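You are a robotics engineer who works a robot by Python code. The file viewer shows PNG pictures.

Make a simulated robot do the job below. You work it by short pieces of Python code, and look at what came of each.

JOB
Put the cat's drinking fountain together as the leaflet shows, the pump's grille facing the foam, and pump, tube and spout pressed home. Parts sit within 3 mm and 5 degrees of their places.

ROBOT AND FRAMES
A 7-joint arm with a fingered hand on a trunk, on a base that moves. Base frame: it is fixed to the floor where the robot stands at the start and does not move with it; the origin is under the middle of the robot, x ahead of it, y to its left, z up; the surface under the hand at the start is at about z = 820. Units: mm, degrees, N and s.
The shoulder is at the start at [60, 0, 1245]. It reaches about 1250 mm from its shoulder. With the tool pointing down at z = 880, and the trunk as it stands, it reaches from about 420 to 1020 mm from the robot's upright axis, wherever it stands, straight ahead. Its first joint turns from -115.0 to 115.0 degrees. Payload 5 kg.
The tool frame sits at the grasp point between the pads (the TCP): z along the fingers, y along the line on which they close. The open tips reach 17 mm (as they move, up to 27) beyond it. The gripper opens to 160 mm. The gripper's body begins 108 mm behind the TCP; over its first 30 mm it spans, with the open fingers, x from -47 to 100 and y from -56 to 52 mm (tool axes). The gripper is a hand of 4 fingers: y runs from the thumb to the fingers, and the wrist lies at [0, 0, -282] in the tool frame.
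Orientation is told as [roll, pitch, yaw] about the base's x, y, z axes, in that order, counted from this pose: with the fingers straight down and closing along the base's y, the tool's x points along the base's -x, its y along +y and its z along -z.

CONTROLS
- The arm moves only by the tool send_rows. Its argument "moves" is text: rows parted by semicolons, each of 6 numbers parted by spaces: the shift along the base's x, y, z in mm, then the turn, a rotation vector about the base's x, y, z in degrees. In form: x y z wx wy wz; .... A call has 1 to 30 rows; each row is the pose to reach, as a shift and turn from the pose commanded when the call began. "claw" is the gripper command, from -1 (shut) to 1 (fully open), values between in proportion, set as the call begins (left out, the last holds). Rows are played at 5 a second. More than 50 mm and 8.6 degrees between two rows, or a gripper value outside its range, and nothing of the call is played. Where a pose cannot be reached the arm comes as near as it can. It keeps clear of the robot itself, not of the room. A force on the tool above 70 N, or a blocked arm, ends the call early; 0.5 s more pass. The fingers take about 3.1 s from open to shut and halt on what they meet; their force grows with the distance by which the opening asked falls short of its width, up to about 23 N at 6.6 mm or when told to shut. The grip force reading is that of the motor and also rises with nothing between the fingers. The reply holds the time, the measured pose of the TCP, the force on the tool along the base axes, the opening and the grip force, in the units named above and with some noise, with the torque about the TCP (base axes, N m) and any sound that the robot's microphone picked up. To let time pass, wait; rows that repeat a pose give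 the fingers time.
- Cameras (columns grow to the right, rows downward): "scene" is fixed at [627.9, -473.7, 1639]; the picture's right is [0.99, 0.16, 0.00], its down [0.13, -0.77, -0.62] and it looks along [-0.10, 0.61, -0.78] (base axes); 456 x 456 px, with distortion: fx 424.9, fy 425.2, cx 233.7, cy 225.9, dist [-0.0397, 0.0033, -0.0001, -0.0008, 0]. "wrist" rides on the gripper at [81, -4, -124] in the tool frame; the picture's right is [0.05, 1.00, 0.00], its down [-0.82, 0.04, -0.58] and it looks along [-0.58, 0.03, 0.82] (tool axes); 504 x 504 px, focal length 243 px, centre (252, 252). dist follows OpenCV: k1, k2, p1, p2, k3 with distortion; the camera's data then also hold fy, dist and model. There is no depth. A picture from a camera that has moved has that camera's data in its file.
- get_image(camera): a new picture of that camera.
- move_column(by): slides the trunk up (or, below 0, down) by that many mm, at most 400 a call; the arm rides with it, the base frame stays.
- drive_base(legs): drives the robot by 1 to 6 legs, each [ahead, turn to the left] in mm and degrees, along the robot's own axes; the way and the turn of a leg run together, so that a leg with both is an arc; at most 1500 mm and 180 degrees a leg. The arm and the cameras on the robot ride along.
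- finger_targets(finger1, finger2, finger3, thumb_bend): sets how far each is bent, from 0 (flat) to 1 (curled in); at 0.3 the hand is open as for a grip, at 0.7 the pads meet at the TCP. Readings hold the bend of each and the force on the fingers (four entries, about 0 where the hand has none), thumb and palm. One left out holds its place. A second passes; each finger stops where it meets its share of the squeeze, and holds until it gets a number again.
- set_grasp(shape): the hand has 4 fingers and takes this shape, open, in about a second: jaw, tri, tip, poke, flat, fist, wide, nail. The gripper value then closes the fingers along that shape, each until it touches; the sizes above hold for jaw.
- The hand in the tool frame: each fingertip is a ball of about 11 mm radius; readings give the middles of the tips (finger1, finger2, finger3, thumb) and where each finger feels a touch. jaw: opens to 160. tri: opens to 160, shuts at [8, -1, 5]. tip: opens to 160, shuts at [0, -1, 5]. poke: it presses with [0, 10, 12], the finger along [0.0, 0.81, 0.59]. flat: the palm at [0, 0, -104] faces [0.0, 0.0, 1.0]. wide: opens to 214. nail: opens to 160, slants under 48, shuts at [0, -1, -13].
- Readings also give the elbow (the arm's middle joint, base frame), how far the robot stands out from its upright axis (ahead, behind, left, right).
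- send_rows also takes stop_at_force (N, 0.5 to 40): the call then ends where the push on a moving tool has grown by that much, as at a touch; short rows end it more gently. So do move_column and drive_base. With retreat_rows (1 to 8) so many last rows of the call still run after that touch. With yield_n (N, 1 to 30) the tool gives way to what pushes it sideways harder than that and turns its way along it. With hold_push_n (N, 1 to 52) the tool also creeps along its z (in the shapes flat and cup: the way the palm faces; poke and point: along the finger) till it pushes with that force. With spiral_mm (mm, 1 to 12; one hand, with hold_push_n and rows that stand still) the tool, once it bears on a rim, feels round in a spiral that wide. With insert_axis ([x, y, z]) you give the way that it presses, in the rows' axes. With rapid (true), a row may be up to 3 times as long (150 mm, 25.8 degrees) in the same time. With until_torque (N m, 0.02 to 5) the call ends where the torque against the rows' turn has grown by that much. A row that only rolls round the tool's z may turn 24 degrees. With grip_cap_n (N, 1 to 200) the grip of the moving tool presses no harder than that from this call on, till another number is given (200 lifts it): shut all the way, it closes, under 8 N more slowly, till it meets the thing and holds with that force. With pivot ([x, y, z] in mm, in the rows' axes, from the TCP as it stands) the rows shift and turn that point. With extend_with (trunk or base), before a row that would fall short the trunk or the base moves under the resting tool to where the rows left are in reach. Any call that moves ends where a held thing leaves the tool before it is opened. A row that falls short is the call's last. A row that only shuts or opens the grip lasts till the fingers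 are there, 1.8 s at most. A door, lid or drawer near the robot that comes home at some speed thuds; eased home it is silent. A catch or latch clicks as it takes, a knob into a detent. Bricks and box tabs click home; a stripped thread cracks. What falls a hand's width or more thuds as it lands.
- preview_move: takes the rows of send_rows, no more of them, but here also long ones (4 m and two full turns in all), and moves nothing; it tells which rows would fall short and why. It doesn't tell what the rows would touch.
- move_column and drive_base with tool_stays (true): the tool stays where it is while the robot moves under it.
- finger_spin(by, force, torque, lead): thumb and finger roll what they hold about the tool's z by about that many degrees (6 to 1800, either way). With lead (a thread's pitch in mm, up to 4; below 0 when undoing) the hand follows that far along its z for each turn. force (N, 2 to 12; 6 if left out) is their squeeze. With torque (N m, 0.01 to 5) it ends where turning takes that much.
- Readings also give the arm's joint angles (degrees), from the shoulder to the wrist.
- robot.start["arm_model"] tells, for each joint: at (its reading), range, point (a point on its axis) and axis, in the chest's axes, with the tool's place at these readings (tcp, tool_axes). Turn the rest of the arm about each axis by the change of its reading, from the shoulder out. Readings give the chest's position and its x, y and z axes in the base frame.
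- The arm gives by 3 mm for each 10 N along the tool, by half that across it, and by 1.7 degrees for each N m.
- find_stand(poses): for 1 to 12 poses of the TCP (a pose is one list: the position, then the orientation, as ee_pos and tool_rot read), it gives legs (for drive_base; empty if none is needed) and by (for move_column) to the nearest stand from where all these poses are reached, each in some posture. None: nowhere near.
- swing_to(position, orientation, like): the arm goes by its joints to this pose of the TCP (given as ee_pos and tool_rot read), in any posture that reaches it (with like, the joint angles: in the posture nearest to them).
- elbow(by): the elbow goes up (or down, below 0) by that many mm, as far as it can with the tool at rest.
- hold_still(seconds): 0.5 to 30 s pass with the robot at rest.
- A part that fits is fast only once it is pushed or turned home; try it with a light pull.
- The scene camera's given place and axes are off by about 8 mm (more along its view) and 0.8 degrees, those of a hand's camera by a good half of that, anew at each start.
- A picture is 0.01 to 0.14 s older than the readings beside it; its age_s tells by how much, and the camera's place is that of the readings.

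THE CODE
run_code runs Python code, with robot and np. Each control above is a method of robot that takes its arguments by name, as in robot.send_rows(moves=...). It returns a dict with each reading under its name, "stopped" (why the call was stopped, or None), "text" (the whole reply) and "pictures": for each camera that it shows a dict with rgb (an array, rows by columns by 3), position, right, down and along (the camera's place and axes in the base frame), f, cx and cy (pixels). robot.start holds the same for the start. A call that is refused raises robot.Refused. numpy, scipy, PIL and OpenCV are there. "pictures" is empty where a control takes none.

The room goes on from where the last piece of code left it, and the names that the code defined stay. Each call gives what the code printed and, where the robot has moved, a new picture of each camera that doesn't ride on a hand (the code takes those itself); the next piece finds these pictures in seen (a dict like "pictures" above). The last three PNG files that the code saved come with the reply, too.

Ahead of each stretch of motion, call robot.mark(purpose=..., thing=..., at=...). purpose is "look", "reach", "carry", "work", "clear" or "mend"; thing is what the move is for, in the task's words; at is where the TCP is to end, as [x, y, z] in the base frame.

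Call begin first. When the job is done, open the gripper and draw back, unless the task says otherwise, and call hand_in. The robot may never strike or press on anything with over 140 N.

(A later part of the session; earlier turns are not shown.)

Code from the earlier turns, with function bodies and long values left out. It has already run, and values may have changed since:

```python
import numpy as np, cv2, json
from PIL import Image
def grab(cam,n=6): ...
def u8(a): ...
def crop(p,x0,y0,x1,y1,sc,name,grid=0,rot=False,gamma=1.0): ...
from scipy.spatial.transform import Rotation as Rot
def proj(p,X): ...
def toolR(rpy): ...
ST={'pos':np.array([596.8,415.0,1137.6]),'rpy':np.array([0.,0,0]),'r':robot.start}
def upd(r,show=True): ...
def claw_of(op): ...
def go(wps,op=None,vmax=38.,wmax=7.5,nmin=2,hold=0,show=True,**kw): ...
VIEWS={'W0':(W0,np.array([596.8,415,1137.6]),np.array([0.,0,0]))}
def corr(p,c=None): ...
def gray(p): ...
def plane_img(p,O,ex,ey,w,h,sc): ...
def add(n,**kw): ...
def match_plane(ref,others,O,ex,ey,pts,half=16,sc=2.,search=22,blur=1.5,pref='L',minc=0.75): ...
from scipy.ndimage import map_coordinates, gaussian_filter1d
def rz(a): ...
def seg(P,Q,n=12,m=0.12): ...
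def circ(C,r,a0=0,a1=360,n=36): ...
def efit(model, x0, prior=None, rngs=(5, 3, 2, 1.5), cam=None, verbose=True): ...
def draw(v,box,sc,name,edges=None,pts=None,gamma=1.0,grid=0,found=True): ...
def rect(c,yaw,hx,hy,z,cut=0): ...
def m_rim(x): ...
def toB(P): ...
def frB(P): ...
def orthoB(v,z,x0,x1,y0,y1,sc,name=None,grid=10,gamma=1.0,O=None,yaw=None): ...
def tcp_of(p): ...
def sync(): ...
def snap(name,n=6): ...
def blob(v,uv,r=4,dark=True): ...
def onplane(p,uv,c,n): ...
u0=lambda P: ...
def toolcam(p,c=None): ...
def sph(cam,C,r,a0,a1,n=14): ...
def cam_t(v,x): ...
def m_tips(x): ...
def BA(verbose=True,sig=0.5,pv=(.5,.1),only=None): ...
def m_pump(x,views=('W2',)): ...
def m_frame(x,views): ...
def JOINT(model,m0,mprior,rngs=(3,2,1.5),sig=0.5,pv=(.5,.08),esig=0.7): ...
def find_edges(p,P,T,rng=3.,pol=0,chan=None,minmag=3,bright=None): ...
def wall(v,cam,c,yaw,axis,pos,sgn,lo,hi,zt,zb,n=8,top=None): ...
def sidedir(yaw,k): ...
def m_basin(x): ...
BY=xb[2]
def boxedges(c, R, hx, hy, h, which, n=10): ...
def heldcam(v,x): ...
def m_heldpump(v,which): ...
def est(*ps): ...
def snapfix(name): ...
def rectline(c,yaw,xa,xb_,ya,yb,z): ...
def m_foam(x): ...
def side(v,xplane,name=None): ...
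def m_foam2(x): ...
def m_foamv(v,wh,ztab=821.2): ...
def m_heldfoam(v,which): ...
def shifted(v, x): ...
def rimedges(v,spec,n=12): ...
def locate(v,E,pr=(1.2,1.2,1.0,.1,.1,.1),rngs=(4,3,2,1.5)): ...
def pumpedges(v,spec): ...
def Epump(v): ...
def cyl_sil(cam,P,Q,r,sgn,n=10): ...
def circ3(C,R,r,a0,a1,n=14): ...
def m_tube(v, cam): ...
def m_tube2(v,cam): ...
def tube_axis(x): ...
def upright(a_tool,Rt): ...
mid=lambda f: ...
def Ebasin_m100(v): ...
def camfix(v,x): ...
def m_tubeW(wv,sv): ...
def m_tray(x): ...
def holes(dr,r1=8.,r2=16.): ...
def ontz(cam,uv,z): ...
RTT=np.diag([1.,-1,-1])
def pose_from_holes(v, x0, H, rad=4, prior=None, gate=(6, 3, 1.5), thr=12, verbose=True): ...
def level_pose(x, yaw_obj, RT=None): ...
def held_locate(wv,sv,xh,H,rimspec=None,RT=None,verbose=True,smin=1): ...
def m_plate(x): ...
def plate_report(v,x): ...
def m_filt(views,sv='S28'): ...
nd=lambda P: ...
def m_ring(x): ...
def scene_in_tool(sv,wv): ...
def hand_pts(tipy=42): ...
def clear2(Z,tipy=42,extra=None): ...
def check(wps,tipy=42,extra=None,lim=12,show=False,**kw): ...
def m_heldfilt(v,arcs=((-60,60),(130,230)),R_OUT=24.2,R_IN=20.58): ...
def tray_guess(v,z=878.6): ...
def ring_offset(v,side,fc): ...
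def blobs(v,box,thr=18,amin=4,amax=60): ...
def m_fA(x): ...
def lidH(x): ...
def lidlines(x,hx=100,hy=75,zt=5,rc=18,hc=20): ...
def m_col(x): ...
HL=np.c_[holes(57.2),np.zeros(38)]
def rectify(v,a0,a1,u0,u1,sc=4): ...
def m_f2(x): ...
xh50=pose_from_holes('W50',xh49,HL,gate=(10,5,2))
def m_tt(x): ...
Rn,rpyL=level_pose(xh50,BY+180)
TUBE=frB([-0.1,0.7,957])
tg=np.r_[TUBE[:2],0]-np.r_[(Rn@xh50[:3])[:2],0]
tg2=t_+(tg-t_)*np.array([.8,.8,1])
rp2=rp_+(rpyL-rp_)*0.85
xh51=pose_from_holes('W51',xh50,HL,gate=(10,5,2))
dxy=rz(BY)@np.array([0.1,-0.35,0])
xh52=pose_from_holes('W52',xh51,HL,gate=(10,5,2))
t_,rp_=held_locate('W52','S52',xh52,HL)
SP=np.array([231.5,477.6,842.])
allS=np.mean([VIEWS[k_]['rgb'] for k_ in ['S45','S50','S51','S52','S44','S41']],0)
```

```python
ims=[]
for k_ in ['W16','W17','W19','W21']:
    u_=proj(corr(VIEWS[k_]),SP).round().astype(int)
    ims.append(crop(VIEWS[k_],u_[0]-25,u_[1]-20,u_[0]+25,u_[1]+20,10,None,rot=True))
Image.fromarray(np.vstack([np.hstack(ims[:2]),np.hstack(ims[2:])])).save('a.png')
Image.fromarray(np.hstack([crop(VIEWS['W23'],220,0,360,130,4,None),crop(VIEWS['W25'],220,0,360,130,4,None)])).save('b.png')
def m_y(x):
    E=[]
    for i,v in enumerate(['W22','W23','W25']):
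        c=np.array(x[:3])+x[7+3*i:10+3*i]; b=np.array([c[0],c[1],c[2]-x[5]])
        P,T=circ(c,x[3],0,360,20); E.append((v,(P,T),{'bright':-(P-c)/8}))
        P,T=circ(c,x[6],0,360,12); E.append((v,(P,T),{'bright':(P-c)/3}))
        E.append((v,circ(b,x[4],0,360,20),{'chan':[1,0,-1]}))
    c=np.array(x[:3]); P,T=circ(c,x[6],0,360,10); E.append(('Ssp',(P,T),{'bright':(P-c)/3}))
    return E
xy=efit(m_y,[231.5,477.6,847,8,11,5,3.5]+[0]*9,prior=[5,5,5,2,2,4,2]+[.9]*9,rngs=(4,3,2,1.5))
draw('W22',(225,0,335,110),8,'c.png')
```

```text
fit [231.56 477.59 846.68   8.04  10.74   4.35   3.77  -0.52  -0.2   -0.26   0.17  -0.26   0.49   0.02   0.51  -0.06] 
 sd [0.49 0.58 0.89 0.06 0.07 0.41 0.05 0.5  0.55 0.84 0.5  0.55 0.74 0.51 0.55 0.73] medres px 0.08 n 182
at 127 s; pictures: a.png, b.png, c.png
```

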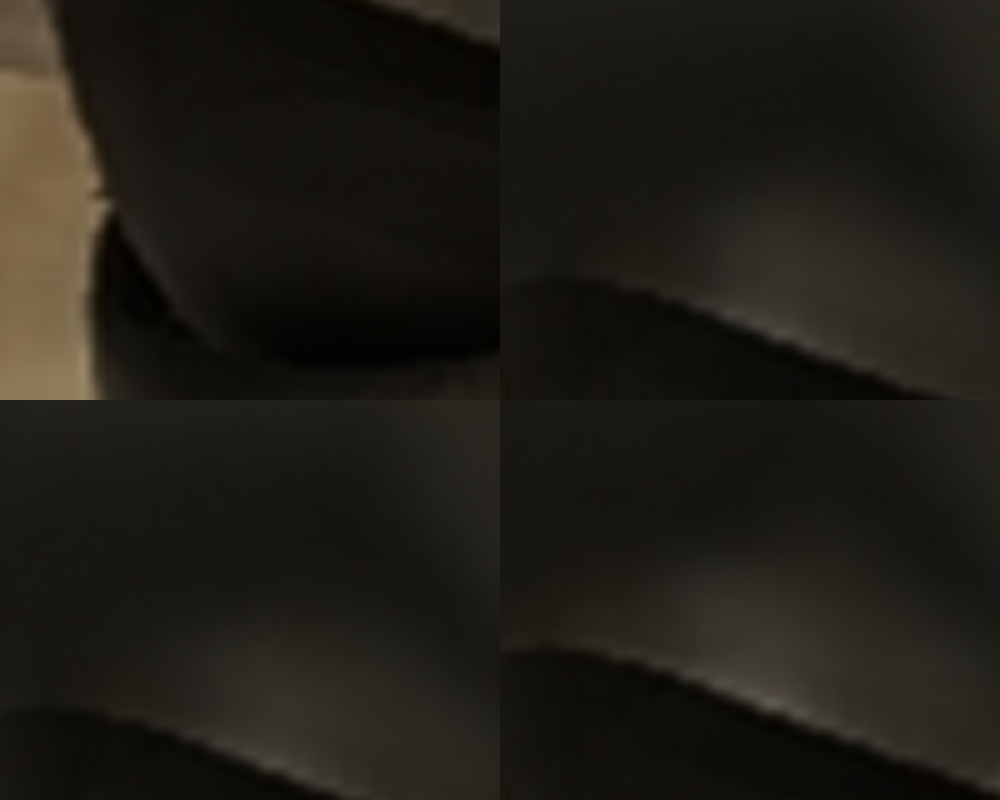

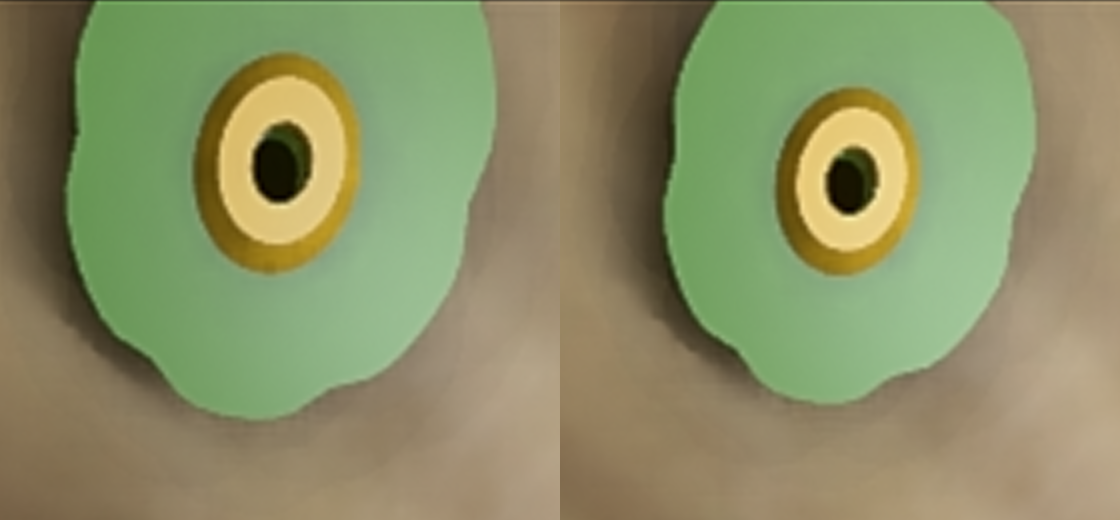

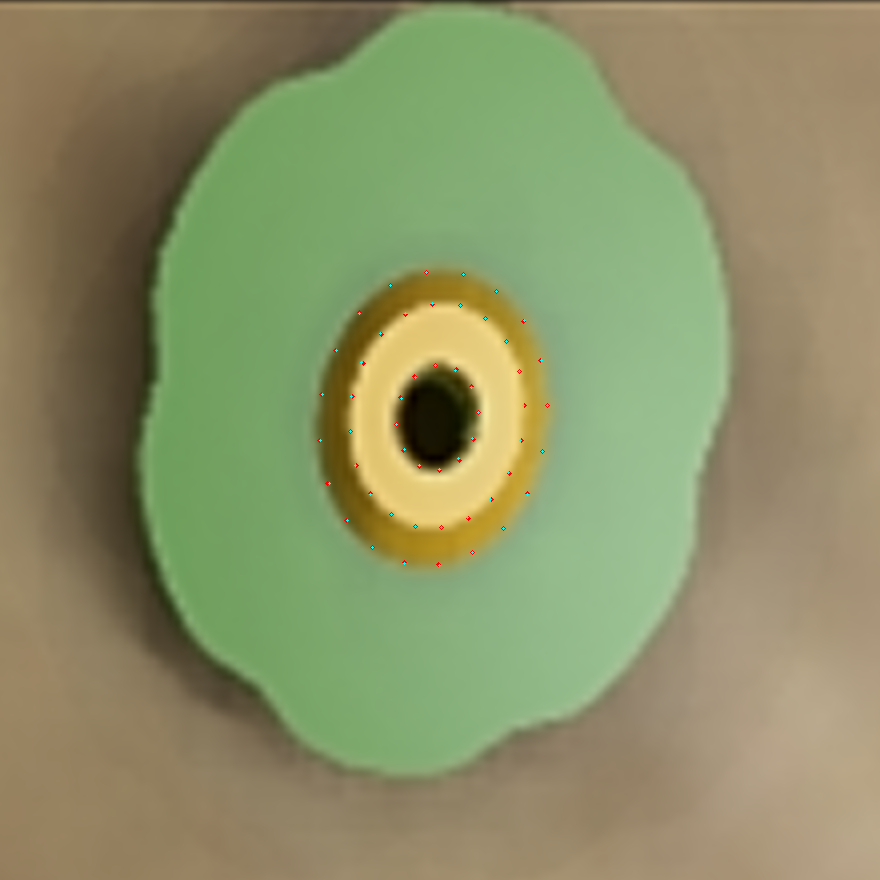

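```python
def outline(v,c,z,n=120):
    p_=corr(VIEWS[v]); th=np.radians(np.arange(0,360,360/n)); rr=np.arange(20,34,0.05); out=[]
    gch=VIEWS[v]['rgb']@np.array([-1,1.,0])
    for t in th:
        P=np.c_[c[0]+rr*np.cos(t),c[1]+rr*np.sin(t),np.full(len(rr),z)]; uv=proj(p_,P)
        pr=map_coordinates(gch,[uv[:,1],uv[:,0]],order=1,mode='nearest'); g_=gaussian_filter1d(pr,8,order=1); i=g_.argmin()
        out.append(rr[i] if uv[i].min()>2 else np.nan)
    return np.degrees(th),np.array(out)
th_,ro_=outline('W22',xy[:2]+xy[7:9],841.5)
print(np.c_[th_,ro_].round(1).T.tolist())
ok_=~np.isnan(ro_); Mx=np.c_[np.ones(120),np.cos(np.radians(th_)),np.sin(np.radians(th_)),np.cos(np.radians(6*th_)),np.sin(np.radians(6*th_)),np.cos(np.radians(12*th_)),np.sin(np.radians(12*th_))]
co=np.linalg.lstsq(Mx[ok_],ro_[ok_],rcond=None)[0]; print(co,'petal at',np.degrees(np.arctan2(co[4],co[3]))/6)
cS=xy[:3]
draw('Ssp',(138,115,174,151),24,'a.png',edges=[circ([cS[0],cS[1],842],27.5,0,359)[0],circ([cS[0],cS[1],820.5],12,0,359)[0],circ([cS[0],cS[1],820.5],15,0,359)[0],circ(cS,8,0,359)[0]],gamma=0.6)
Image.fromarray(rectify('S52',0,330,0,150,3.5)).save('b.png')
```

```text
[[0.0, 3.0, 6.0, 9.0, 12.0, 15.0, 18.0, 21.0, 24.0, 27.0, 30.0, 33.0, 36.0, 39.0, 42.0, 45.0, 48.0, 51.0, 54.0, 57.0, 60.0, 63.0, 66.0, 69.0, 72.0, 75.0, 78.0, 81.0, 84.0, 87.0, 90.0, 93.0, 96.0, 99.0, 102.0, 105.0, 108.0, 111.0, 114.0, 117.0, 120.0, 123.0, 126.0, 129.0, 132.0, 135.0, 138.0, 141.0, 144.0, 147.0, 150.0, 153.0, 156.0, 159.0, 162.0, 165.0, 168.0, 171.0, 174.0, 177.0, 180.0, 183.0, 186.0, 189.0, 192.0, 195.0, 198.0, 201.0, 204.0, 207.0, 210.0, 213.0, 216.0, 219.0, 222.0, 225.0, 228.0, 231.0, 234.0, 237.0, 240.0, 243.0, 246.0, 249.0, 252.0, 255.0, 258.0, 261.0, 264.0, 267.0, 270.0, 273.0, 276.0, 279.0, 282.0, 285.0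, 288.0, 291.0, 294.0, 297.0, 300.0, 303.0, 306.0, 309.0, 312.0, 315.0, 318.0, 321.0, 324.0, 327.0, 330.0, 333.0, 336.0, 339.0, 342.0, 345.0, 348.0, 351.0, 354.0, 357.0], [27.8, 27.9, 27.9, 28.0, 28.0, 28.0, 28.1, 28.0, 28.0, 28.0, 27.8, 27.6, 27.2, 26.8, 26.4, 26.2, 26.3, 26.6, 27.1, 27.5, 27.8, 27.9, 28.0, nan, nan, nan, nan, nan, nan, nan, nan, nan, 27.3, 26.9, 26.5, 26.2, 26.4, 26.8, 27.2, 27.6, 27.9, 28.1, 28.1, 28.2, 28.2, 28.2, 28.3, 28.3, 28.2, 28.3, 28.1, 27.9, 27.6, 27.1, 26.6, 26.5, 26.7, 27.0, 27.4, 27.8, 28.1, 28.1, 28.2, 28.3, 28.3, 28.4, 28.5, 28.4, 28.4, 28.3, 28.0, 27.7, 27.4, 26.9, 26.6, 26.4, 26.6, 26.9, 27.3, 27.6, 27.8, 27.9, 28.0, 28.1, 28.0, 28.0, 28.1, 28.0, 28.0, 28.0, 27.7, 27.5, 27.2, 26.7, 26.4, 26.2, 26.4, 26.7, 27.2, 27.6, 27.8, 28.0, 28.0, 28.0, 28.0, 27.9, 28.0, 28.1, 28.1, 28.0, 27.9, 27.7, 27.3, 26.8, 26.3, 26.3, 26.4, 26.7, 27.2, 27.7]]
[27.54 -0.14  0.02 -0.05  0.83  0.34 -0.02] petal at 15.56599553599135
at 127 s; pictures: a.png, b.png
```

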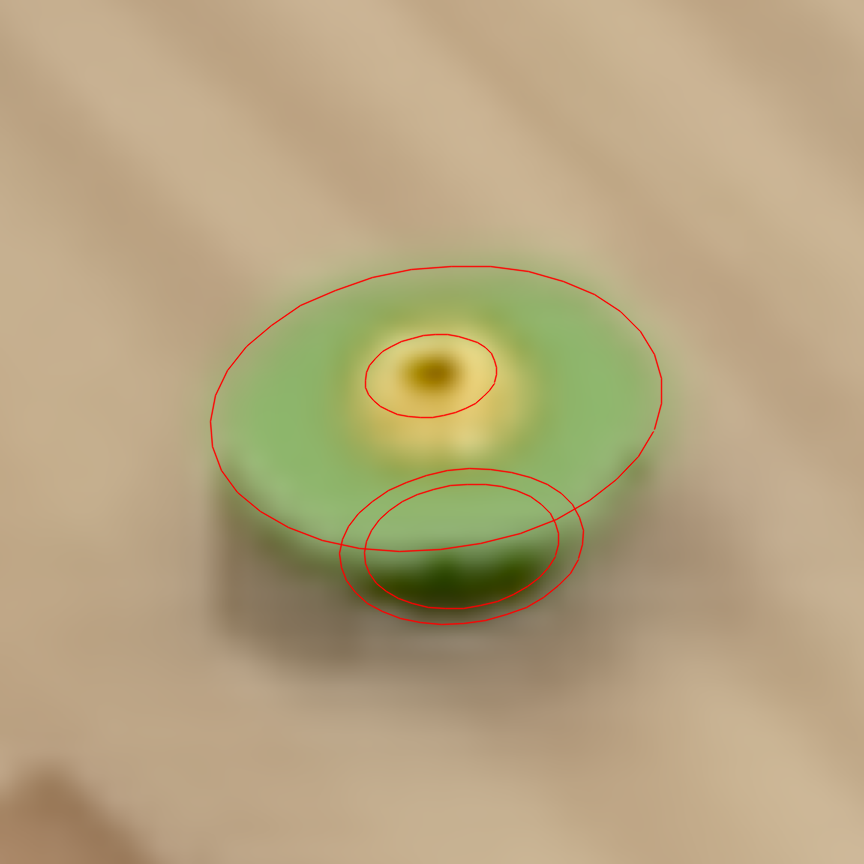

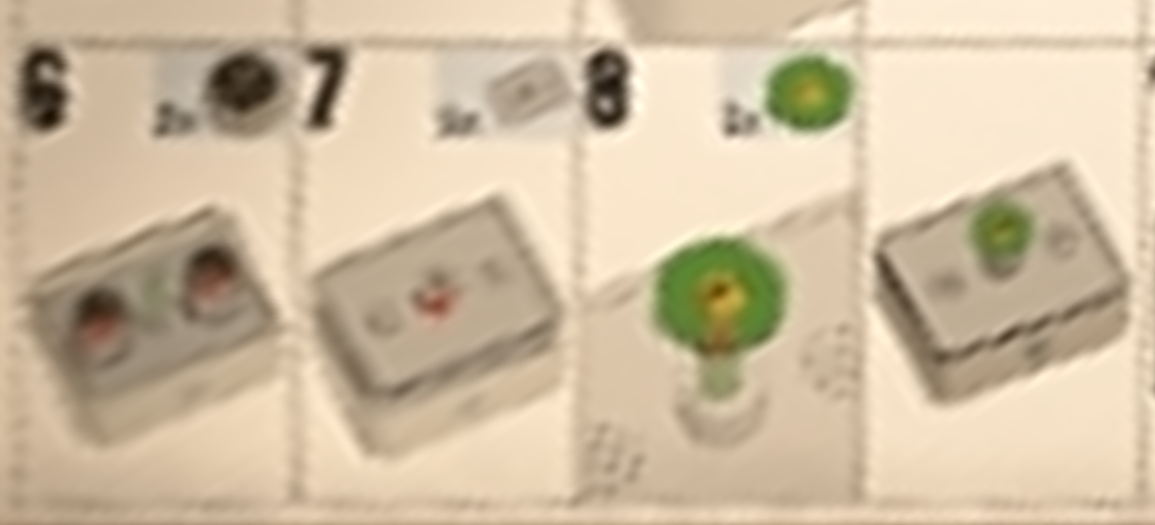

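```python
def m_ttool(v,rin=5.0,rout=7.6):
    def m(x):
        c=np.array(x[:3]); P,T=circ(c,x[3],0,360,20); P2,T2=circ(c,x[4],100,260,12)
        return [(v,(P,T),{'bright':(P-c)/5}),(v,(P2,T2))]
    return m
xt52=efit(m_ttool('W52'),[0,-.3,-27,5.5,7.6],prior=[3,3,3,1,1],cam=heldcam,rngs=(3,2,1.5))
draw('W52',(215,195,295,300),9,'a.png')
print('tube top rel. lid plate centre (tool axes)',xt52[:3]-xh52[:3])
ST['pos']=t_.copy(); ST['rpy']=rp_.copy(); ST['yaw']=rp_[2]
SY=15.6; cS=np.array([231.56,477.6])
wps=[(t_+[0,0,30],rp_),([697,4,988],[0,0,-28.5]),([650,40,1005],[0,0,-24]),([450,225,1000],[0,0,-6]),([280,410,950],[0,0,11]),([236,471,905],[0,0,15]),([cS[0],cS[1],880],[0,0,SY])]
check(wps,tipy=52,show=True,vmax=42)
print(claw_of(80))
```

```text
fit [ -1.17  -1.02 -27.89   5.65   7.41] 
 sd [2.09 0.16 2.38 0.16 0.24] medres px 0.11 n 34
tube top rel. lid plate centre (tool axes) [ -0.42  -0.73 -48.99]
[[ 700.    2.  944.    0.   -0.  -29.  126.  355.]
 [ 699.    2.  974.    0.   -0.  -29.  135.  355.]
 [ 679.   17. 1000.    0.    0.  -27.  131.  356.]
 [ 648.   41. 1005.    0.    0.  -24.  121.  358.]
 [ 618.   67. 1005.    0.    0.  -21.  111.  359.]
 [ 588.   94. 1004.    0.    0.  -18.   98.  359.]
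 [ 558.  120. 1004.    0.    0.  -16.   94.  358.]
 [ 529.  148. 1003.    0.    0.  -13.   93.  357.]
 [ 500.  175. 1002.    0.    0.  -11.   91.  356.]
 [ 472.  203. 1001.    0.    0.   -8.   88.  355.]
 [ 443.  232. 1000.    0.    0.   -5.   86.  353.]
 [ 416.  260.  996.    0.    0.   -3.   82.  351.]
 [ 388.  288.  991.    0.    0.    0.   77.  350.]
 [ 361.  317.  984.    0.    0.    3.   71.  348.]
 [ 335.  346.  975.    0.    0.    6.   64.  345.]
 [ 309.  375.  964.    0.    0.    8.   55.  342.]
 [ 285.  404.  953.    0.    0.   11.   54.  338.]
 [ 262.  434.  939.    0.    0.   13.   77.  333.]
 [ 243.  461.  918.    0.    0.   14.   98.  326.]
 [ 233.  475.  894.    0.    0.   15.   86.  323.]
 [ 232.  478.  880.    0.    0.   16.   80.  323.]]
21 rows; clearance leaflet, wall [ 54.32 322.79] every row is in reach
0.0
at 127 s; pictures: scene, a.png
```

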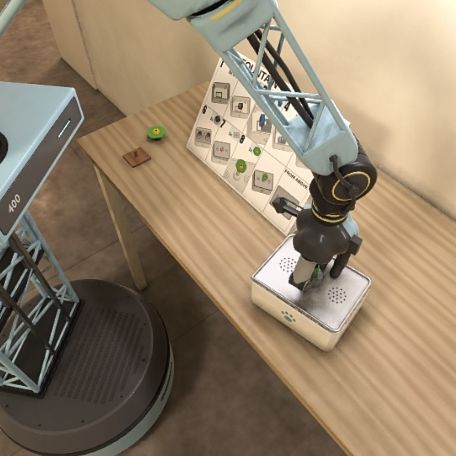

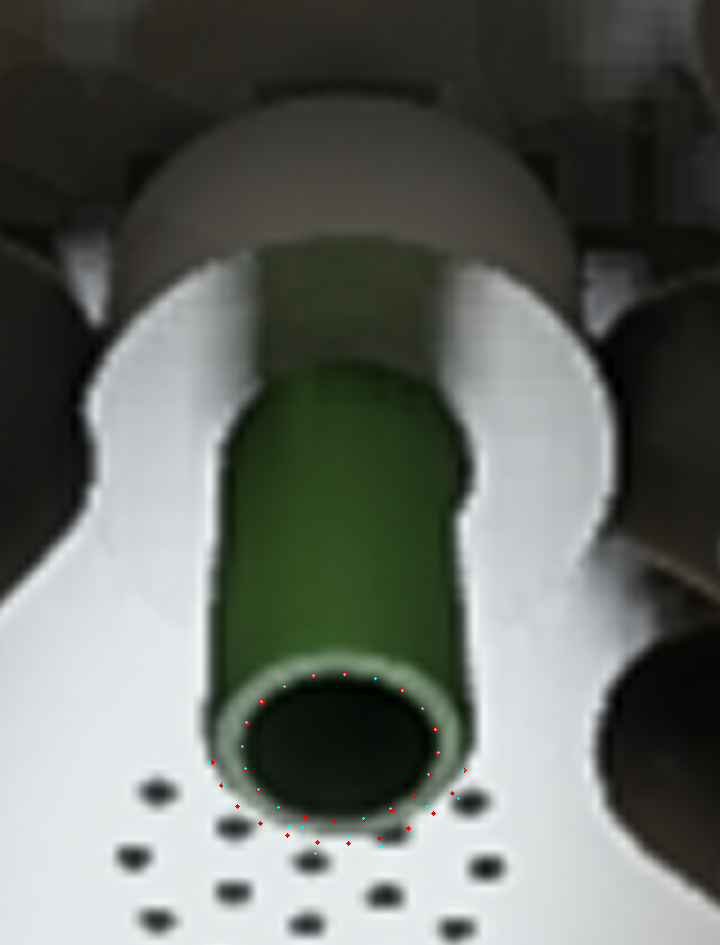

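```python
robot.mark(purpose='clear',thing='lid',at=[699,2,975])
r=upd(robot.send_rows(moves='0 0 0 0 0 0',claw=claw_of(78)))
assert max(r['finger forces'])<1.0
ST['pos']=t_.copy(); ST['rpy']=rp_.copy()
robot.mark(purpose='reach',thing='spout',at=[cS[0],cS[1],845])
r=go(wps,vmax=42)
snap('W53'); snapfix('W53'); VIEWS['S53']=grab('scene',10)
draw('W53',(0,0,504,504),2,'a.png',edges=[circ([cS[0],cS[1],842],28,0,359)[0],circ(xy[:3],8,0,359)[0]])
crop(VIEWS['S53'],240,215,400,365,6,'b.png')
```

```text
stopped: None
time_s: 128.4
ee_pos: [700.7, 0.7, 928.8]
tool_rot: [0.2, -0.1, -29.2]
wrist_force: [-0.1, 0.6, 0.1]
mean force: [-0.07, -0.06, 0.29]
ft_torque: [0.03, 0.03, 0.02]
opening: 78.1
gripper_force: 0.1
bend: [0.5, 0.51, 0.5, 0.51]
finger forces: [0.0, 0.0, 0.0, 0.0, 0.1, 0.1]
fingertips: [[30.2, 50.0, 5.9], [0.7, 49.1, 7.5], [-29.6, 50.6, 6.0], [-0.4, -50.9, 4.0]]
joint angles: [15.3, 44.2, 20.1, 107.1, -26.1, 33.0, -39.1]
elbow: [426.9, -89.3, 1576.6]
joints allow a turn about the tool's z of: [280.0, -160.0]
chest position: [0.1, -0.2, 1245.3]
stopped: None
time_s: 133.1
ee_pos: [232.9, 476.9, 876.8]
tool_rot: [0.1, 0.0, 15.9]
wrist_force: [-0.2, -0.2, 0.5]
ft_torque: [-0.02, 0.02, 0.0]
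opening: 77.6
gripper_force: 0.0
bend: [0.5, 0.5, 0.5, 0.51]
finger forces: [0.0, 0.0, 0.0, 0.0, 0.0, 0.0]
fingertips: [[30.2, 50.0, 5.9], [0.8, 49.3, 6.7], [-29.6, 50.6, 6.0], [-0.4, -50.9, 4.0]]
joint angles: [-54.1, 42.3, 18.5, 126.0, -43.5, 18.0, 4.3]
elbow: [266.2, 303.1, 1586.4]
joints allow a turn about the tool's z of: [260.0, -200.0]
chest position: [0.1, 1.1, 1245.7]
W53 tcp [231.71 477.96 878.59] [ 0.   -0.06 15.89]
est [232.3  477.43 877.69] [ 0.05 -0.03 15.9 ]
at 133 s; pictures: scene, a.png, b.png
```

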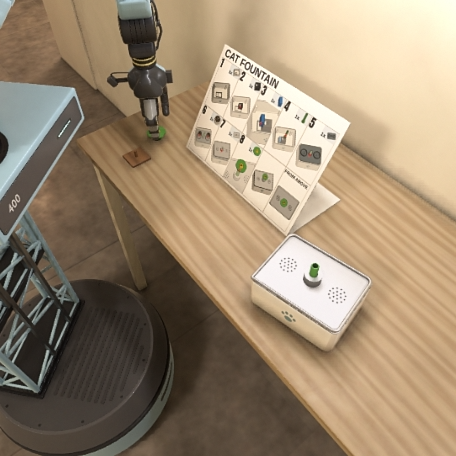

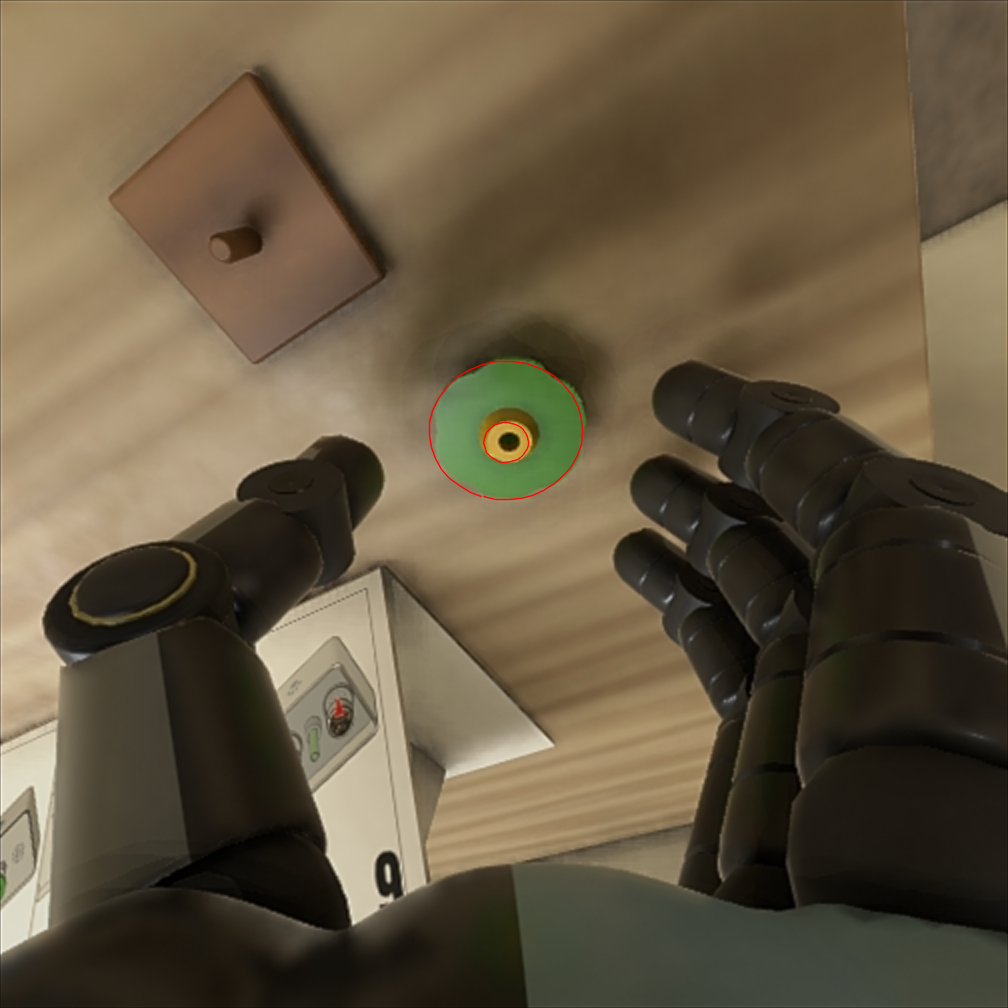

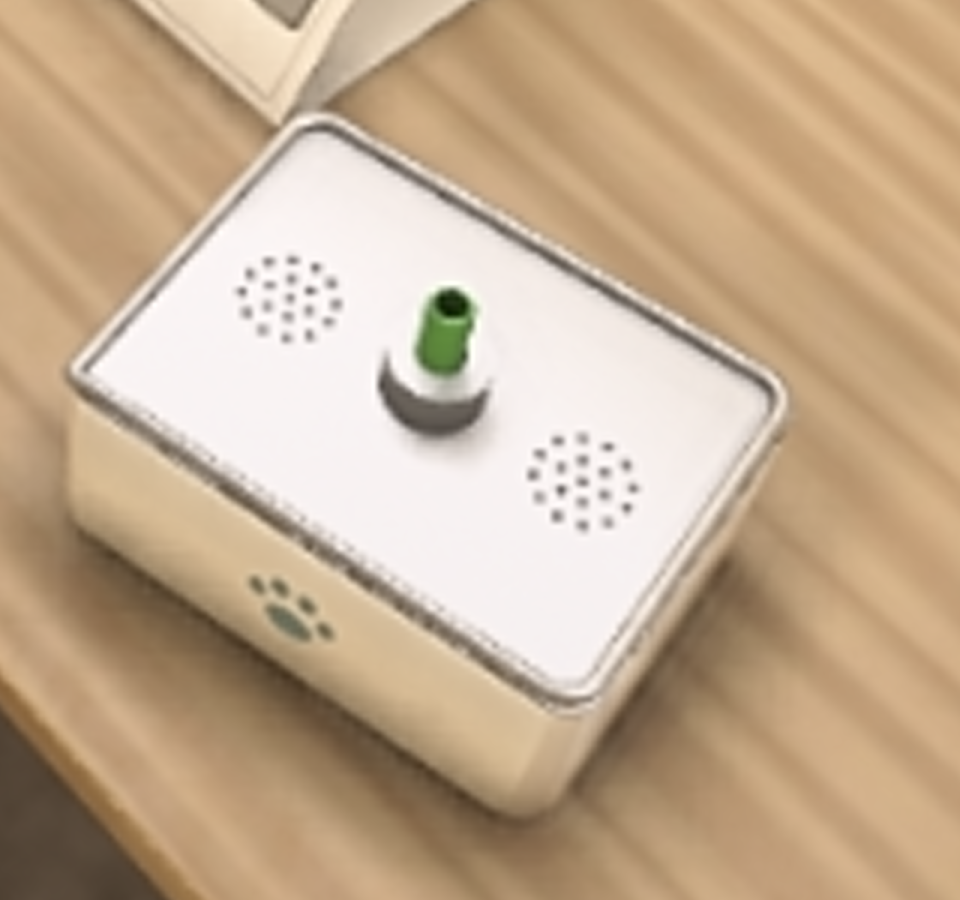

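```python
ph=((th_-15.6+30)%60-30); okk=~np.isnan(ro_)
rcor=ro_-(co[1]*np.cos(np.radians(th_))+co[2]*np.sin(np.radians(th_)))
aa_=np.abs(ph[okk]); o_=np.argsort(aa_); pf=np.polyfit(aa_[o_],rcor[okk][o_],6)
def rpet(a): return np.polyval(pf,np.abs((np.array(a)+30)%60-30))
print(rpet(np.arange(0,31,3)))
def petal(C,R,angs,dz=0,dr=0):
    f_=lambda a:np.c_[(rpet(a)+dr)*np.cos(np.radians(a)),(rpet(a)+dr)*np.sin(np.radians(a)),np.full(len(a),dz)]
    P=f_(angs); T=f_(angs+.5)-f_(angs-.5); T/=np.linalg.norm(T,axis=1)[:,None]
    return np.array(C)+P@R.T,T@R.T
def m_sp(v,angs,hy=None,near=None):
    # x: centre of the disc's top (tool frame), rotvec, cap height, thickness, dr
    def m(x):
        R=RTT@Rot.from_rotvec(x[3:6],degrees=True).as_matrix(); c=np.array(x[:3]); top=c+R@[0,0,x[6]]; E=[]
        P,T=circ3(top,R,8.04,0,345,24); E.append((v,(P,T),{'bright':-(P-top)/8}))
        P,T=circ3(top,R,3.77,0,330,12); E.append((v,(P,T),{'bright':(P-top)/3.8}))
        E.append((v,circ3(c,R,10.74,-70,70,12),{'chan':[1,-1,0]}))
        E.append((v,petal(c,R,np.array(angs,float),0,x[8]),{'chan':[-1,1,0]}))
        if near is not None: E.append((v,petal(c,R,np.array(near,float),-x[7],x[8]),{'chan':[-1,1,0]}))
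        return E
    return m
Rt=toolR(VIEWS['W53']['rpy']); x0=np.r_[Rt.T@(np.r_[cS,842]-VIEWS['W53']['tcp']),0,0,0,4.6,3,0]; print(x0)
xs53=efit(m_sp('W53',np.arange(85,276,4),near=np.arange(-55,56,4)),x0,prior=[3,3,3,.3,.3,5,1,3,.2],cam=heldcam,rngs=(4,3,2,1.5))
draw('W53',(205,165,305,260),10,'a.png',gamma=.7)
crop(VIEWS['W53'],205,165,305,260,10,'b.png',gamma=.6)
```

```text
[28.05 28.13 28.09 28.06 28.   27.87 27.62 27.24 26.81 26.43 26.27]
[ 0.28 -0.31 36.59  0.    0.    0.    4.6   3.    0.  ]
fit [ 1.32  0.78 35.94  0.04  0.02 -0.74  5.4   1.15 -0.1 ] 
 sd [0.44 0.07 0.92 0.24 0.27 0.56 0.3  0.58 0.17] medres px 0.08 n 132
at 133 s; pictures: a.png, b.png
```

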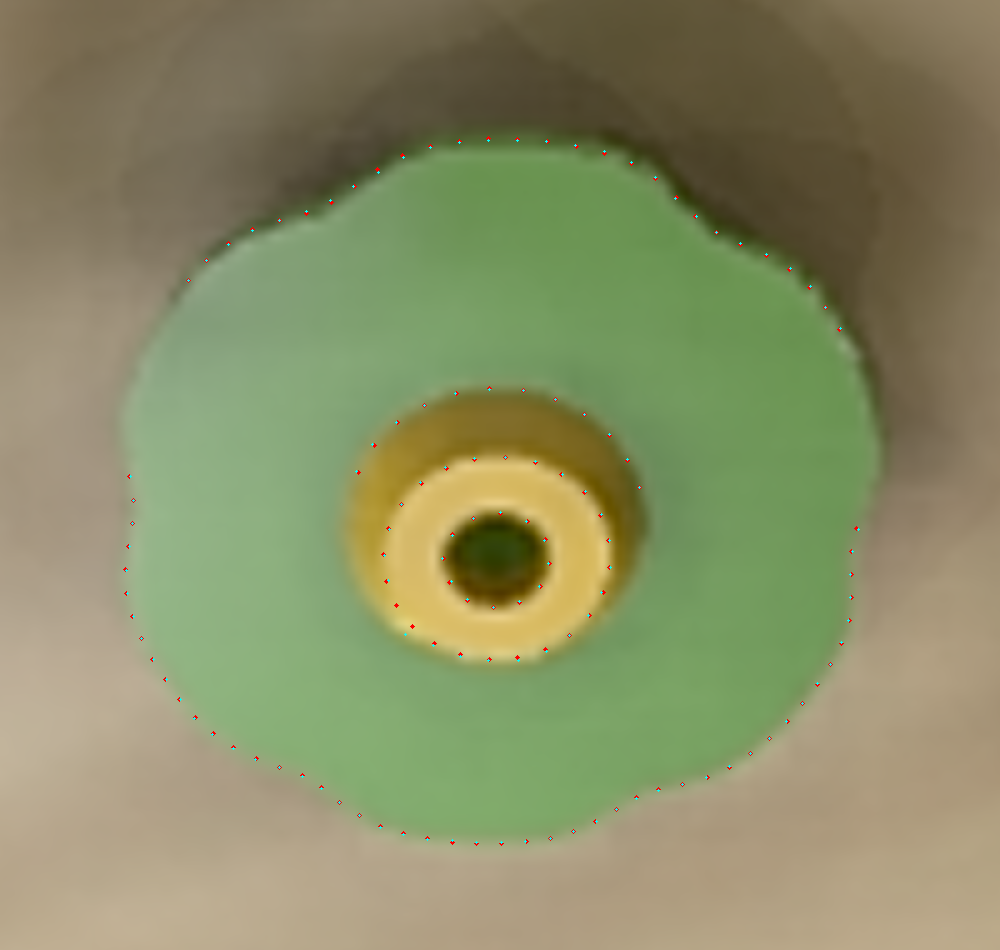

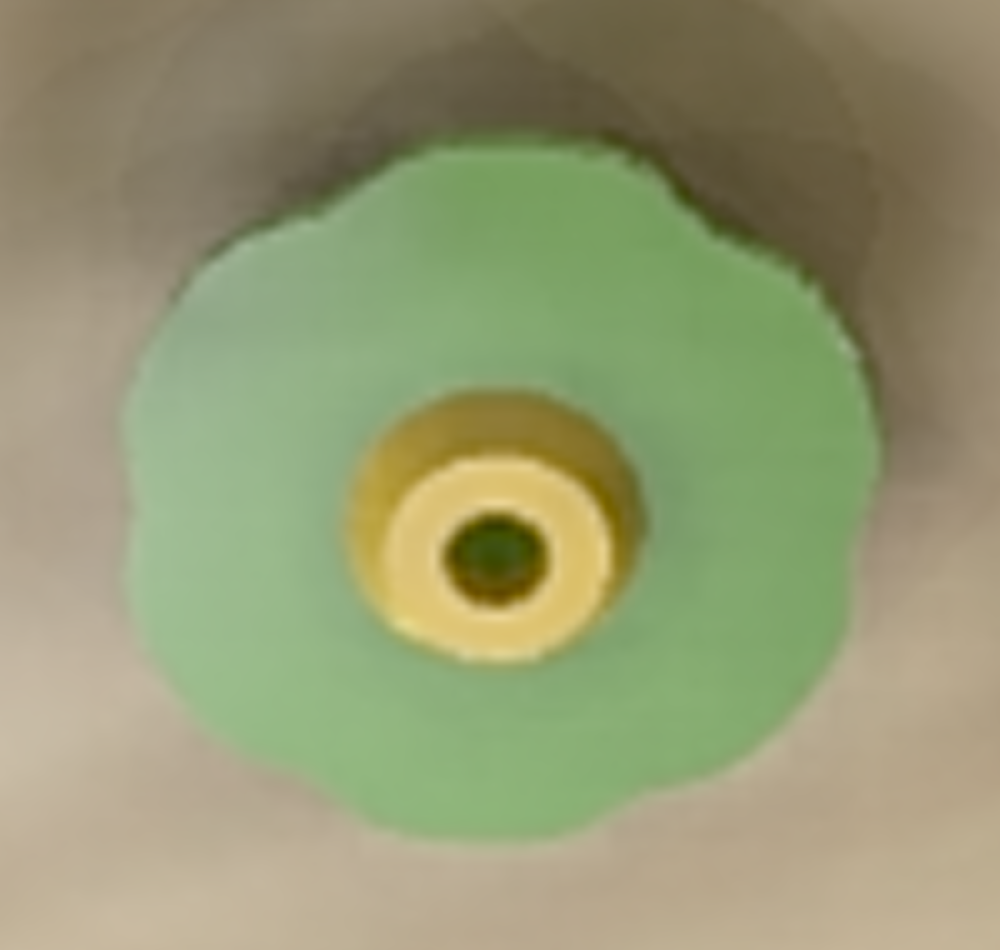

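```python
tgt=ST['pos']+np.array([-1.1,0.55,-31.4])
r=go([(tgt,[0,0,15.6])],vmax=8,stop_at_force=4)
snap('W54'); snapfix('W54')
x0=xs53.copy(); x0[:3]=[0.2,-.2,4.5]; x0[6]=5.2; x0[7]=0; x0[8]=0
angs=np.r_[np.arange(85,276,4)]
xs54=efit(m_sp('W54',angs),x0,prior=[3,3,3,.3,.3,5,.5,.1,.1],cam=heldcam,rngs=(4,3,2,1.5))
draw('W54',(170,170,345,300),6,'a.png',gamma=.7)
```

```text
stopped: None
time_s: 134.9
ee_pos: [232.0, 478.2, 846.3]
tool_rot: [0.0, 0.0, 15.3]
wrist_force: [0.0, 1.2, 0.7]
ft_torque: [-0.03, 0.01, 0.0]
opening: 77.6
gripper_force: 0.1
bend: [0.5, 0.5, 0.5, 0.51]
finger forces: [0.0, 0.0, 0.0, 0.1, 0.0, 0.0]
fingertips: [[30.2, 50.0, 5.9], [0.8, 49.3, 6.7], [-29.6, 50.6, 6.0], [-0.4, -50.9, 4.0]]
joint angles: [-57.3, 45.3, 14.7, 125.1, -45.1, 14.7, 6.6]
elbow: [258.1, 330.2, 1567.0]
joints allow a turn about the tool's z of: [270.0, -200.0]
chest position: [0.5, 1.0, 1245.7]
W54 tcp [231.03 477.51 848.35] [ 0.03  0.04 15.34]
est [231.51 477.86 847.32] [ 0.02  0.02 15.32]
fit [ 0.3  -0.42  6.35 -0.04  0.14 -0.16  5.34  0.   -0.06] 
 sd [0.34 0.06 0.55 0.23 0.27 0.71 0.2  0.1  0.11] medres px 0.08 n 105
at 135 s; pictures: scene, a.png
```

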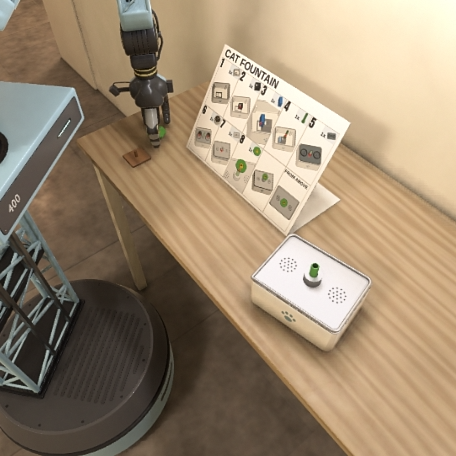

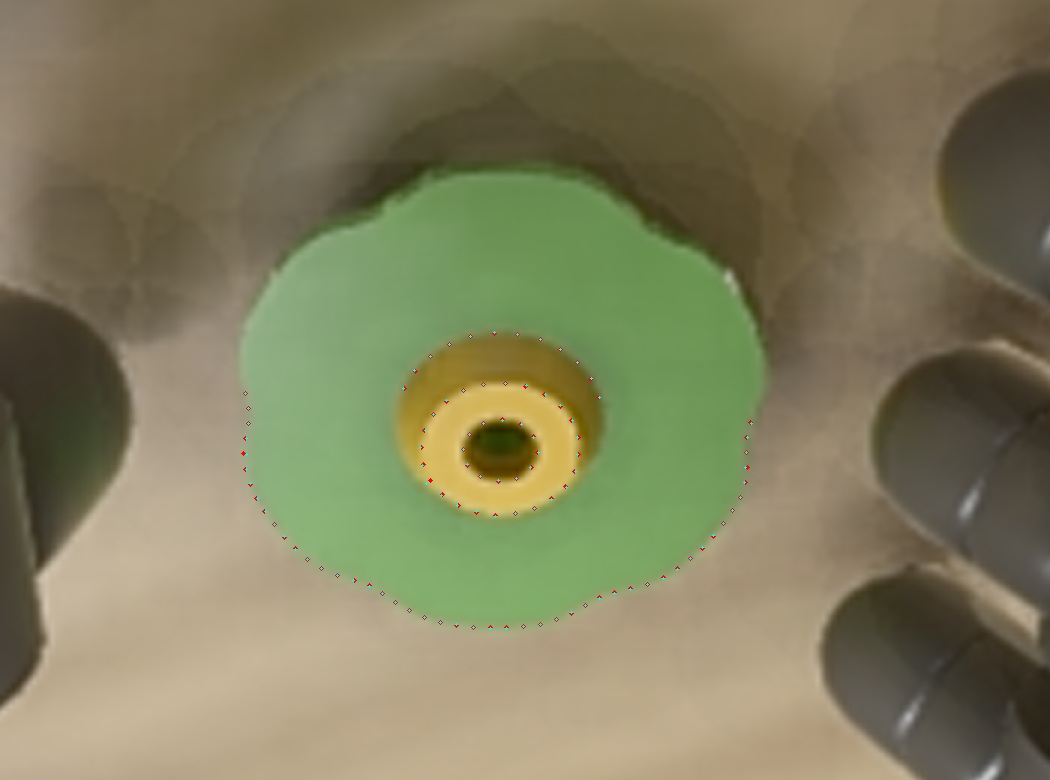

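```python
r=upd(robot.send_rows(moves='0 0 -1.8 0 0 0'))
snap('W55'); snapfix('W55')
x0=xs54.copy(); x0[2]-=1.8; x0[6]=5.35; x0[8]=0
xs55=efit(m_sp('W55',angs),x0,prior=[3,3,3,.3,.3,5,.1,.1,.05],cam=heldcam,rngs=(3,2,1.5))
draw('W55',(170,170,345,300),6,'a.png',gamma=.7)
```

```text
stopped: None
time_s: 135.6
ee_pos: [230.7, 477.3, 846.2]
tool_rot: [0.0, 0.0, 15.3]
wrist_force: [0.5, 0.1, -0.2]
ft_torque: [0.0, 0.03, 0.02]
opening: 77.6
gripper_force: 0.0
bend: [0.5, 0.5, 0.5, 0.51]
finger forces: [0.0, 0.0, 0.1, 0.1, 0.0, 0.0]
fingertips: [[30.2, 50.0, 5.9], [0.8, 49.3, 6.7], [-29.6, 50.6, 6.0], [-0.4, -50.9, 4.0]]
joint angles: [-57.6, 45.5, 14.5, 125.0, -45.2, 14.5, 6.8]
elbow: [254.7, 330.2, 1565.8]
joints allow a turn about the tool's z of: [270.0, -200.0]
chest position: [0.5, 0.8, 1245.7]
W55 tcp [230.36 478.05 846.28] [ 0.04 -0.05 15.23]
est [230.53 477.67 846.24] [ 0.02 -0.03 15.27]
fit [-0.16 -1.    4.81 -0.03  0.22 -0.1   5.36  0.   -0.01] 
 sd [0.26 0.05 0.37 0.22 0.24 0.7  0.09 0.1  0.05] medres px 0.06 n 105
at 136 s; pictures: scene, a.png
```

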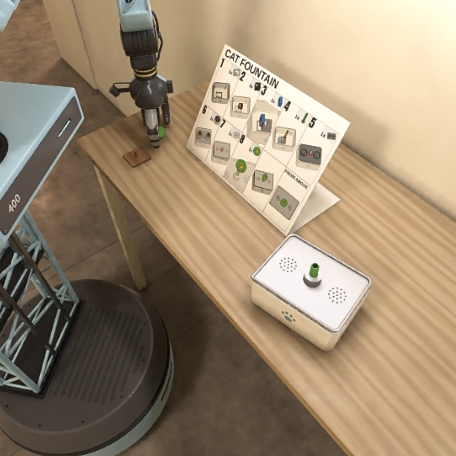

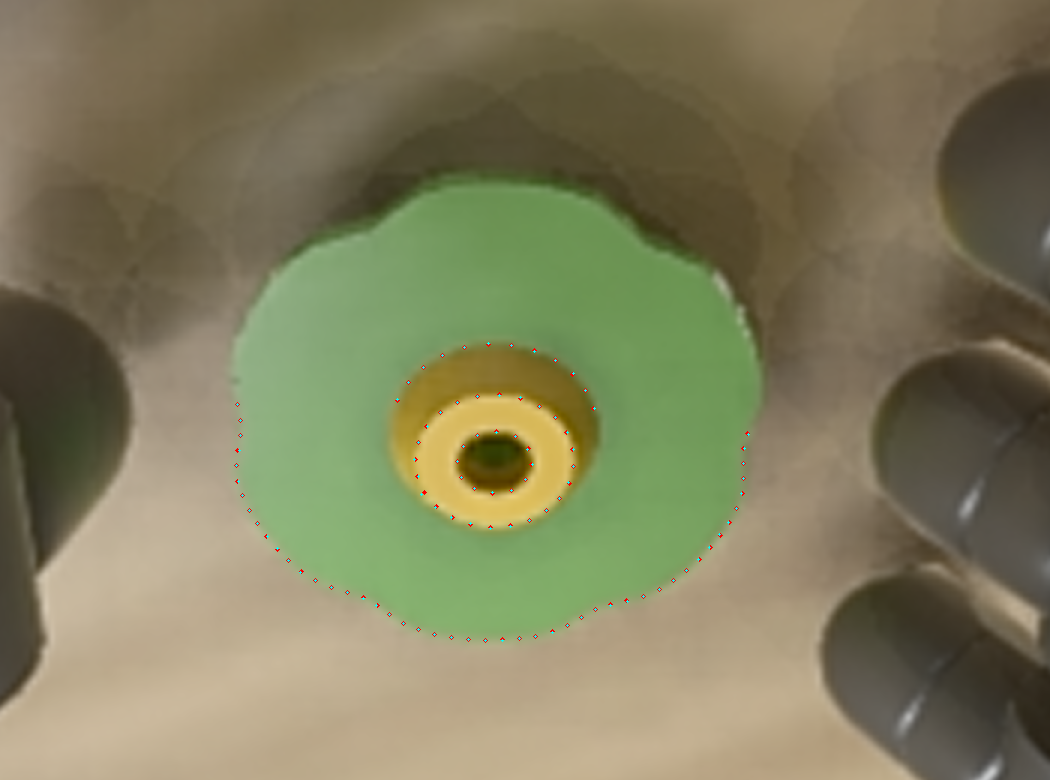

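```python
r=upd(robot.finger_targets(finger2=0.585,thumb_bend=0.573))
snap('W56'); snapfix('W56')
angs2=np.r_[np.arange(112,249,4)]
xs56=efit(m_sp('W56',angs2,near=np.r_[np.arange(-64,-40,4),np.arange(44,65,4)]),xs55,prior=[3,3,3,3,3,5,.05,.1,.05],cam=heldcam,rngs=(3,2,1.5))
draw('W56',(170,170,345,300),6,'a.png',gamma=.7)
```

```text
stopped: None
time_s: 136.8
ee_pos: [230.6, 477.2, 846.1]
tool_rot: [0.0, 0.0, 15.3]
wrist_force: [0.1, -0.3, -0.4]
mean force: [0.01, -0.05, 0.3]
ft_torque: [0.0, 0.03, -0.02]
opening: 79.8
gripper_force: 5.0
bend: [0.5, 0.58, 0.5, 0.56]
finger forces: [0.0, 5.0, 0.0, 0.0, 5.0, 0.0]
fingertips: [[30.2, 50.0, 5.9], [0.2, 34.6, 6.0], [-29.6, 50.6, 6.0], [-0.3, -39.9, 3.5]]
touch: [-, [-0.8, 26.8, 6.4], -, [0.2, -29.6, 4.6]]
joint angles: [-57.6, 45.5, 14.5, 125.1, -45.2, 14.5, 6.8]
elbow: [254.7, 330.2, 1565.8]
chest position: [0.5, 0.9, 1245.7]
W56 tcp [230.37 477.92 846.18] [ 0.03 -0.05 15.23]
est [230.48 477.56 846.14] [ 0.02 -0.03 15.27]
fit [-0.17 -1.06  4.33 -0.29  0.2  -0.47  5.36  0.01 -0.01] 
 sd [0.27 0.06 0.42 0.33 0.37 0.93 0.05 0.1  0.05] medres px 0.06 n 104
at 137 s; pictures: scene, a.png
```

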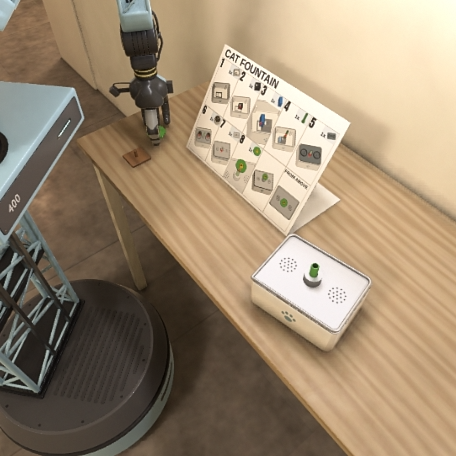

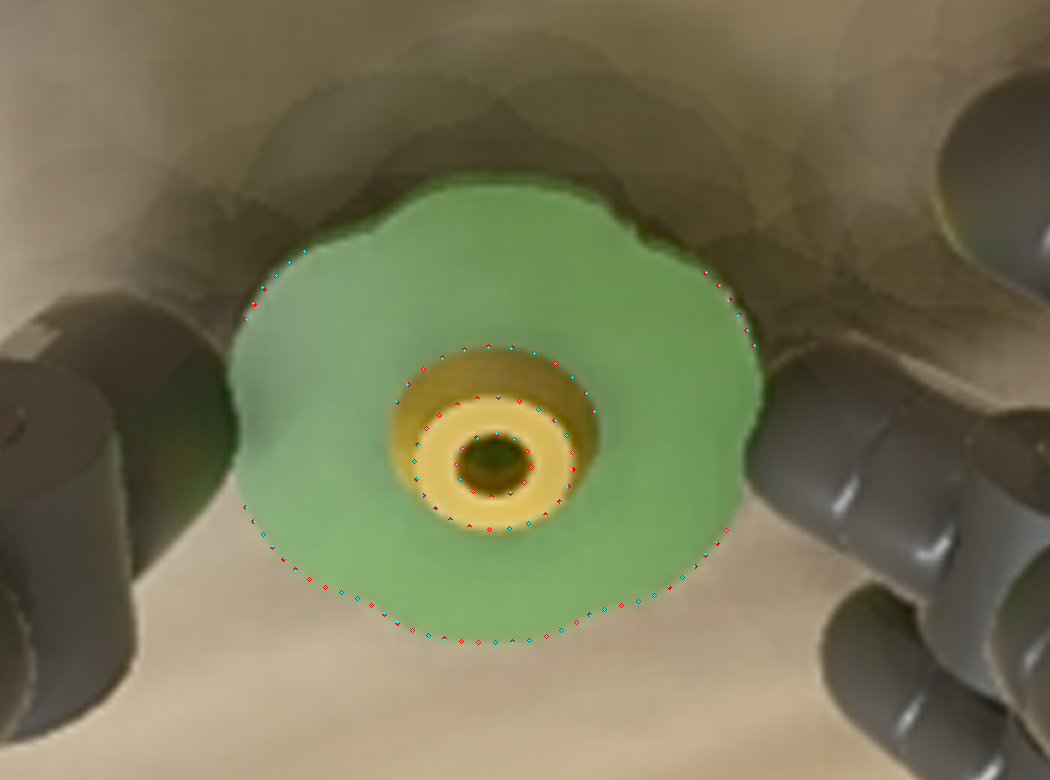

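```python
robot.mark(purpose='carry',thing='spout',at=[700,1,968])
p0=ST['pos'].copy(); ST['yaw']=ST['rpy'][2]
Rn,rpyS=level_pose(np.r_[xs56[:3],0,0,xs56[5]],BY+180); print(rpyS)
TUBE=frB([0.2,0.4,957.5])
tg=np.r_[TUBE[:2],0]-np.r_[(Rn@xs56[:3])[:2],0]; tg[2]=992; print(tg)
wps=[(p0+[0,0,22],[0,0,15.2]),([243,462,912],[0,0,14]),([290,400,965],[0,0,10]),([450,225,1010],[0,0,-6]),([640,48,1020],[0,0,-24]),([692,8,1010],[0,0,-28]),(tg,rpyS)]
check(wps,tipy=52,vmax=36,show=True)
r=go(wps,vmax=36)
snap('W57'); snapfix('W57'); VIEWS['S57']=grab('scene',10)
Image.fromarray(u8(VIEWS['W57']['rgb'])).resize((1008,1008),Image.BICUBIC).save('a.png')
crop(VIEWS['S57'],240,195,400,365,6,'b.png')
```

```text
[  0.     0.   -28.31]
[700.91   1.83 992.  ]
[[ 230.  478.  858.    0.   -0.   15.   74.  323.]
 [ 232.  475.  883.    0.    0.   15.   82.  323.]
 [ 243.  462.  912.    0.    0.   14.   95.  325.]
 [ 258.  442.  936.    0.    0.   13.   84.  329.]
 [ 275.  419.  954.    0.    0.   11.   64.  334.]
 [ 295.  394.  967.    0.    0.   10.   55.  338.]
 [ 316.  370.  977.    0.    0.    8.   61.  341.]
 [ 337.  345.  986.    0.    0.    5.   68.  344.]
 [ 360.  320.  993.    0.    0.    3.   75.  347.]
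 [ 382.  295.  999.    0.    0.    1.   80.  349.]
 [ 405.  271. 1004.    0.    0.   -2.   85.  350.]
 [ 429.  246. 1008.    0.    0.   -4.   89.  352.]
 [ 453.  222. 1010.    0.    0.   -6.   92.  354.]
 [ 477.  198. 1012.    0.    0.   -9.   95.  355.]
 [ 501.  174. 1014.    0.    0.  -11.   97.  356.]
 [ 526.  151. 1016.    0.    0.  -13.   99.  357.]
 [ 550.  127. 1017.    0.    0.  -16.  101.  358.]
 [ 575.  104. 1019.    0.    0.  -18.  103.  359.]
 [ 601.   82. 1019.    0.    0.  -21.  111.  359.]
 [ 627.   59. 1020.    0.    0.  -23.  122.  359.]
 [ 653.   38. 1019.    0.    0.  -25.  129.  358.]
 [ 680.   17. 1015.    0.    0.  -27.  137.  356.]
 [ 697.    5. 1003.    0.    0.  -28.  143.  355.]
 [ 701.    2.  992.    0.    0.  -28.  142.  354.]]
24 rows; clearance leaflet, wall [ 54.99 323.22] every row is in reach
stopped: None
time_s: 142.0
ee_pos: [703.2, 2.3, 990.9]
tool_rot: [0.0, -0.2, -28.2]
wrist_force: [0.2, 0.4, -1.1]
ft_torque: [-0.02, 0.0, 0.01]
opening: 78.7
gripper_force: 5.9
bend: [0.5, 0.58, 0.5, 0.57]
finger forces: [0.0, 6.3, 0.0, 0.1, 6.3, 0.0]
fingertips: [[30.2, 50.0, 5.9], [-0.2, 35.3, 7.4], [-29.6, 50.6, 6.0], [0.4, -39.7, 3.9]]
touch: [-, [0.3, 26.8, 7.1], -, [-0.2, -28.9, 3.9]]
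joint angles: [17.2, 38.9, 22.6, 107.0, -22.9, 38.5, -42.7]
elbow: [394.8, -86.2, 1609.3]
joints allow a turn about the tool's z of: [280.0, -160.0]
chest position: [0.6, -1.3, 1244.7]
W57 tcp [701.18   3.3  991.45] [  0.05  -0.1  -28.15]
est [702.19   2.8  991.17] [  0.03  -0.15 -28.18]
at 142 s; pictures: scene, a.png, b.png
```

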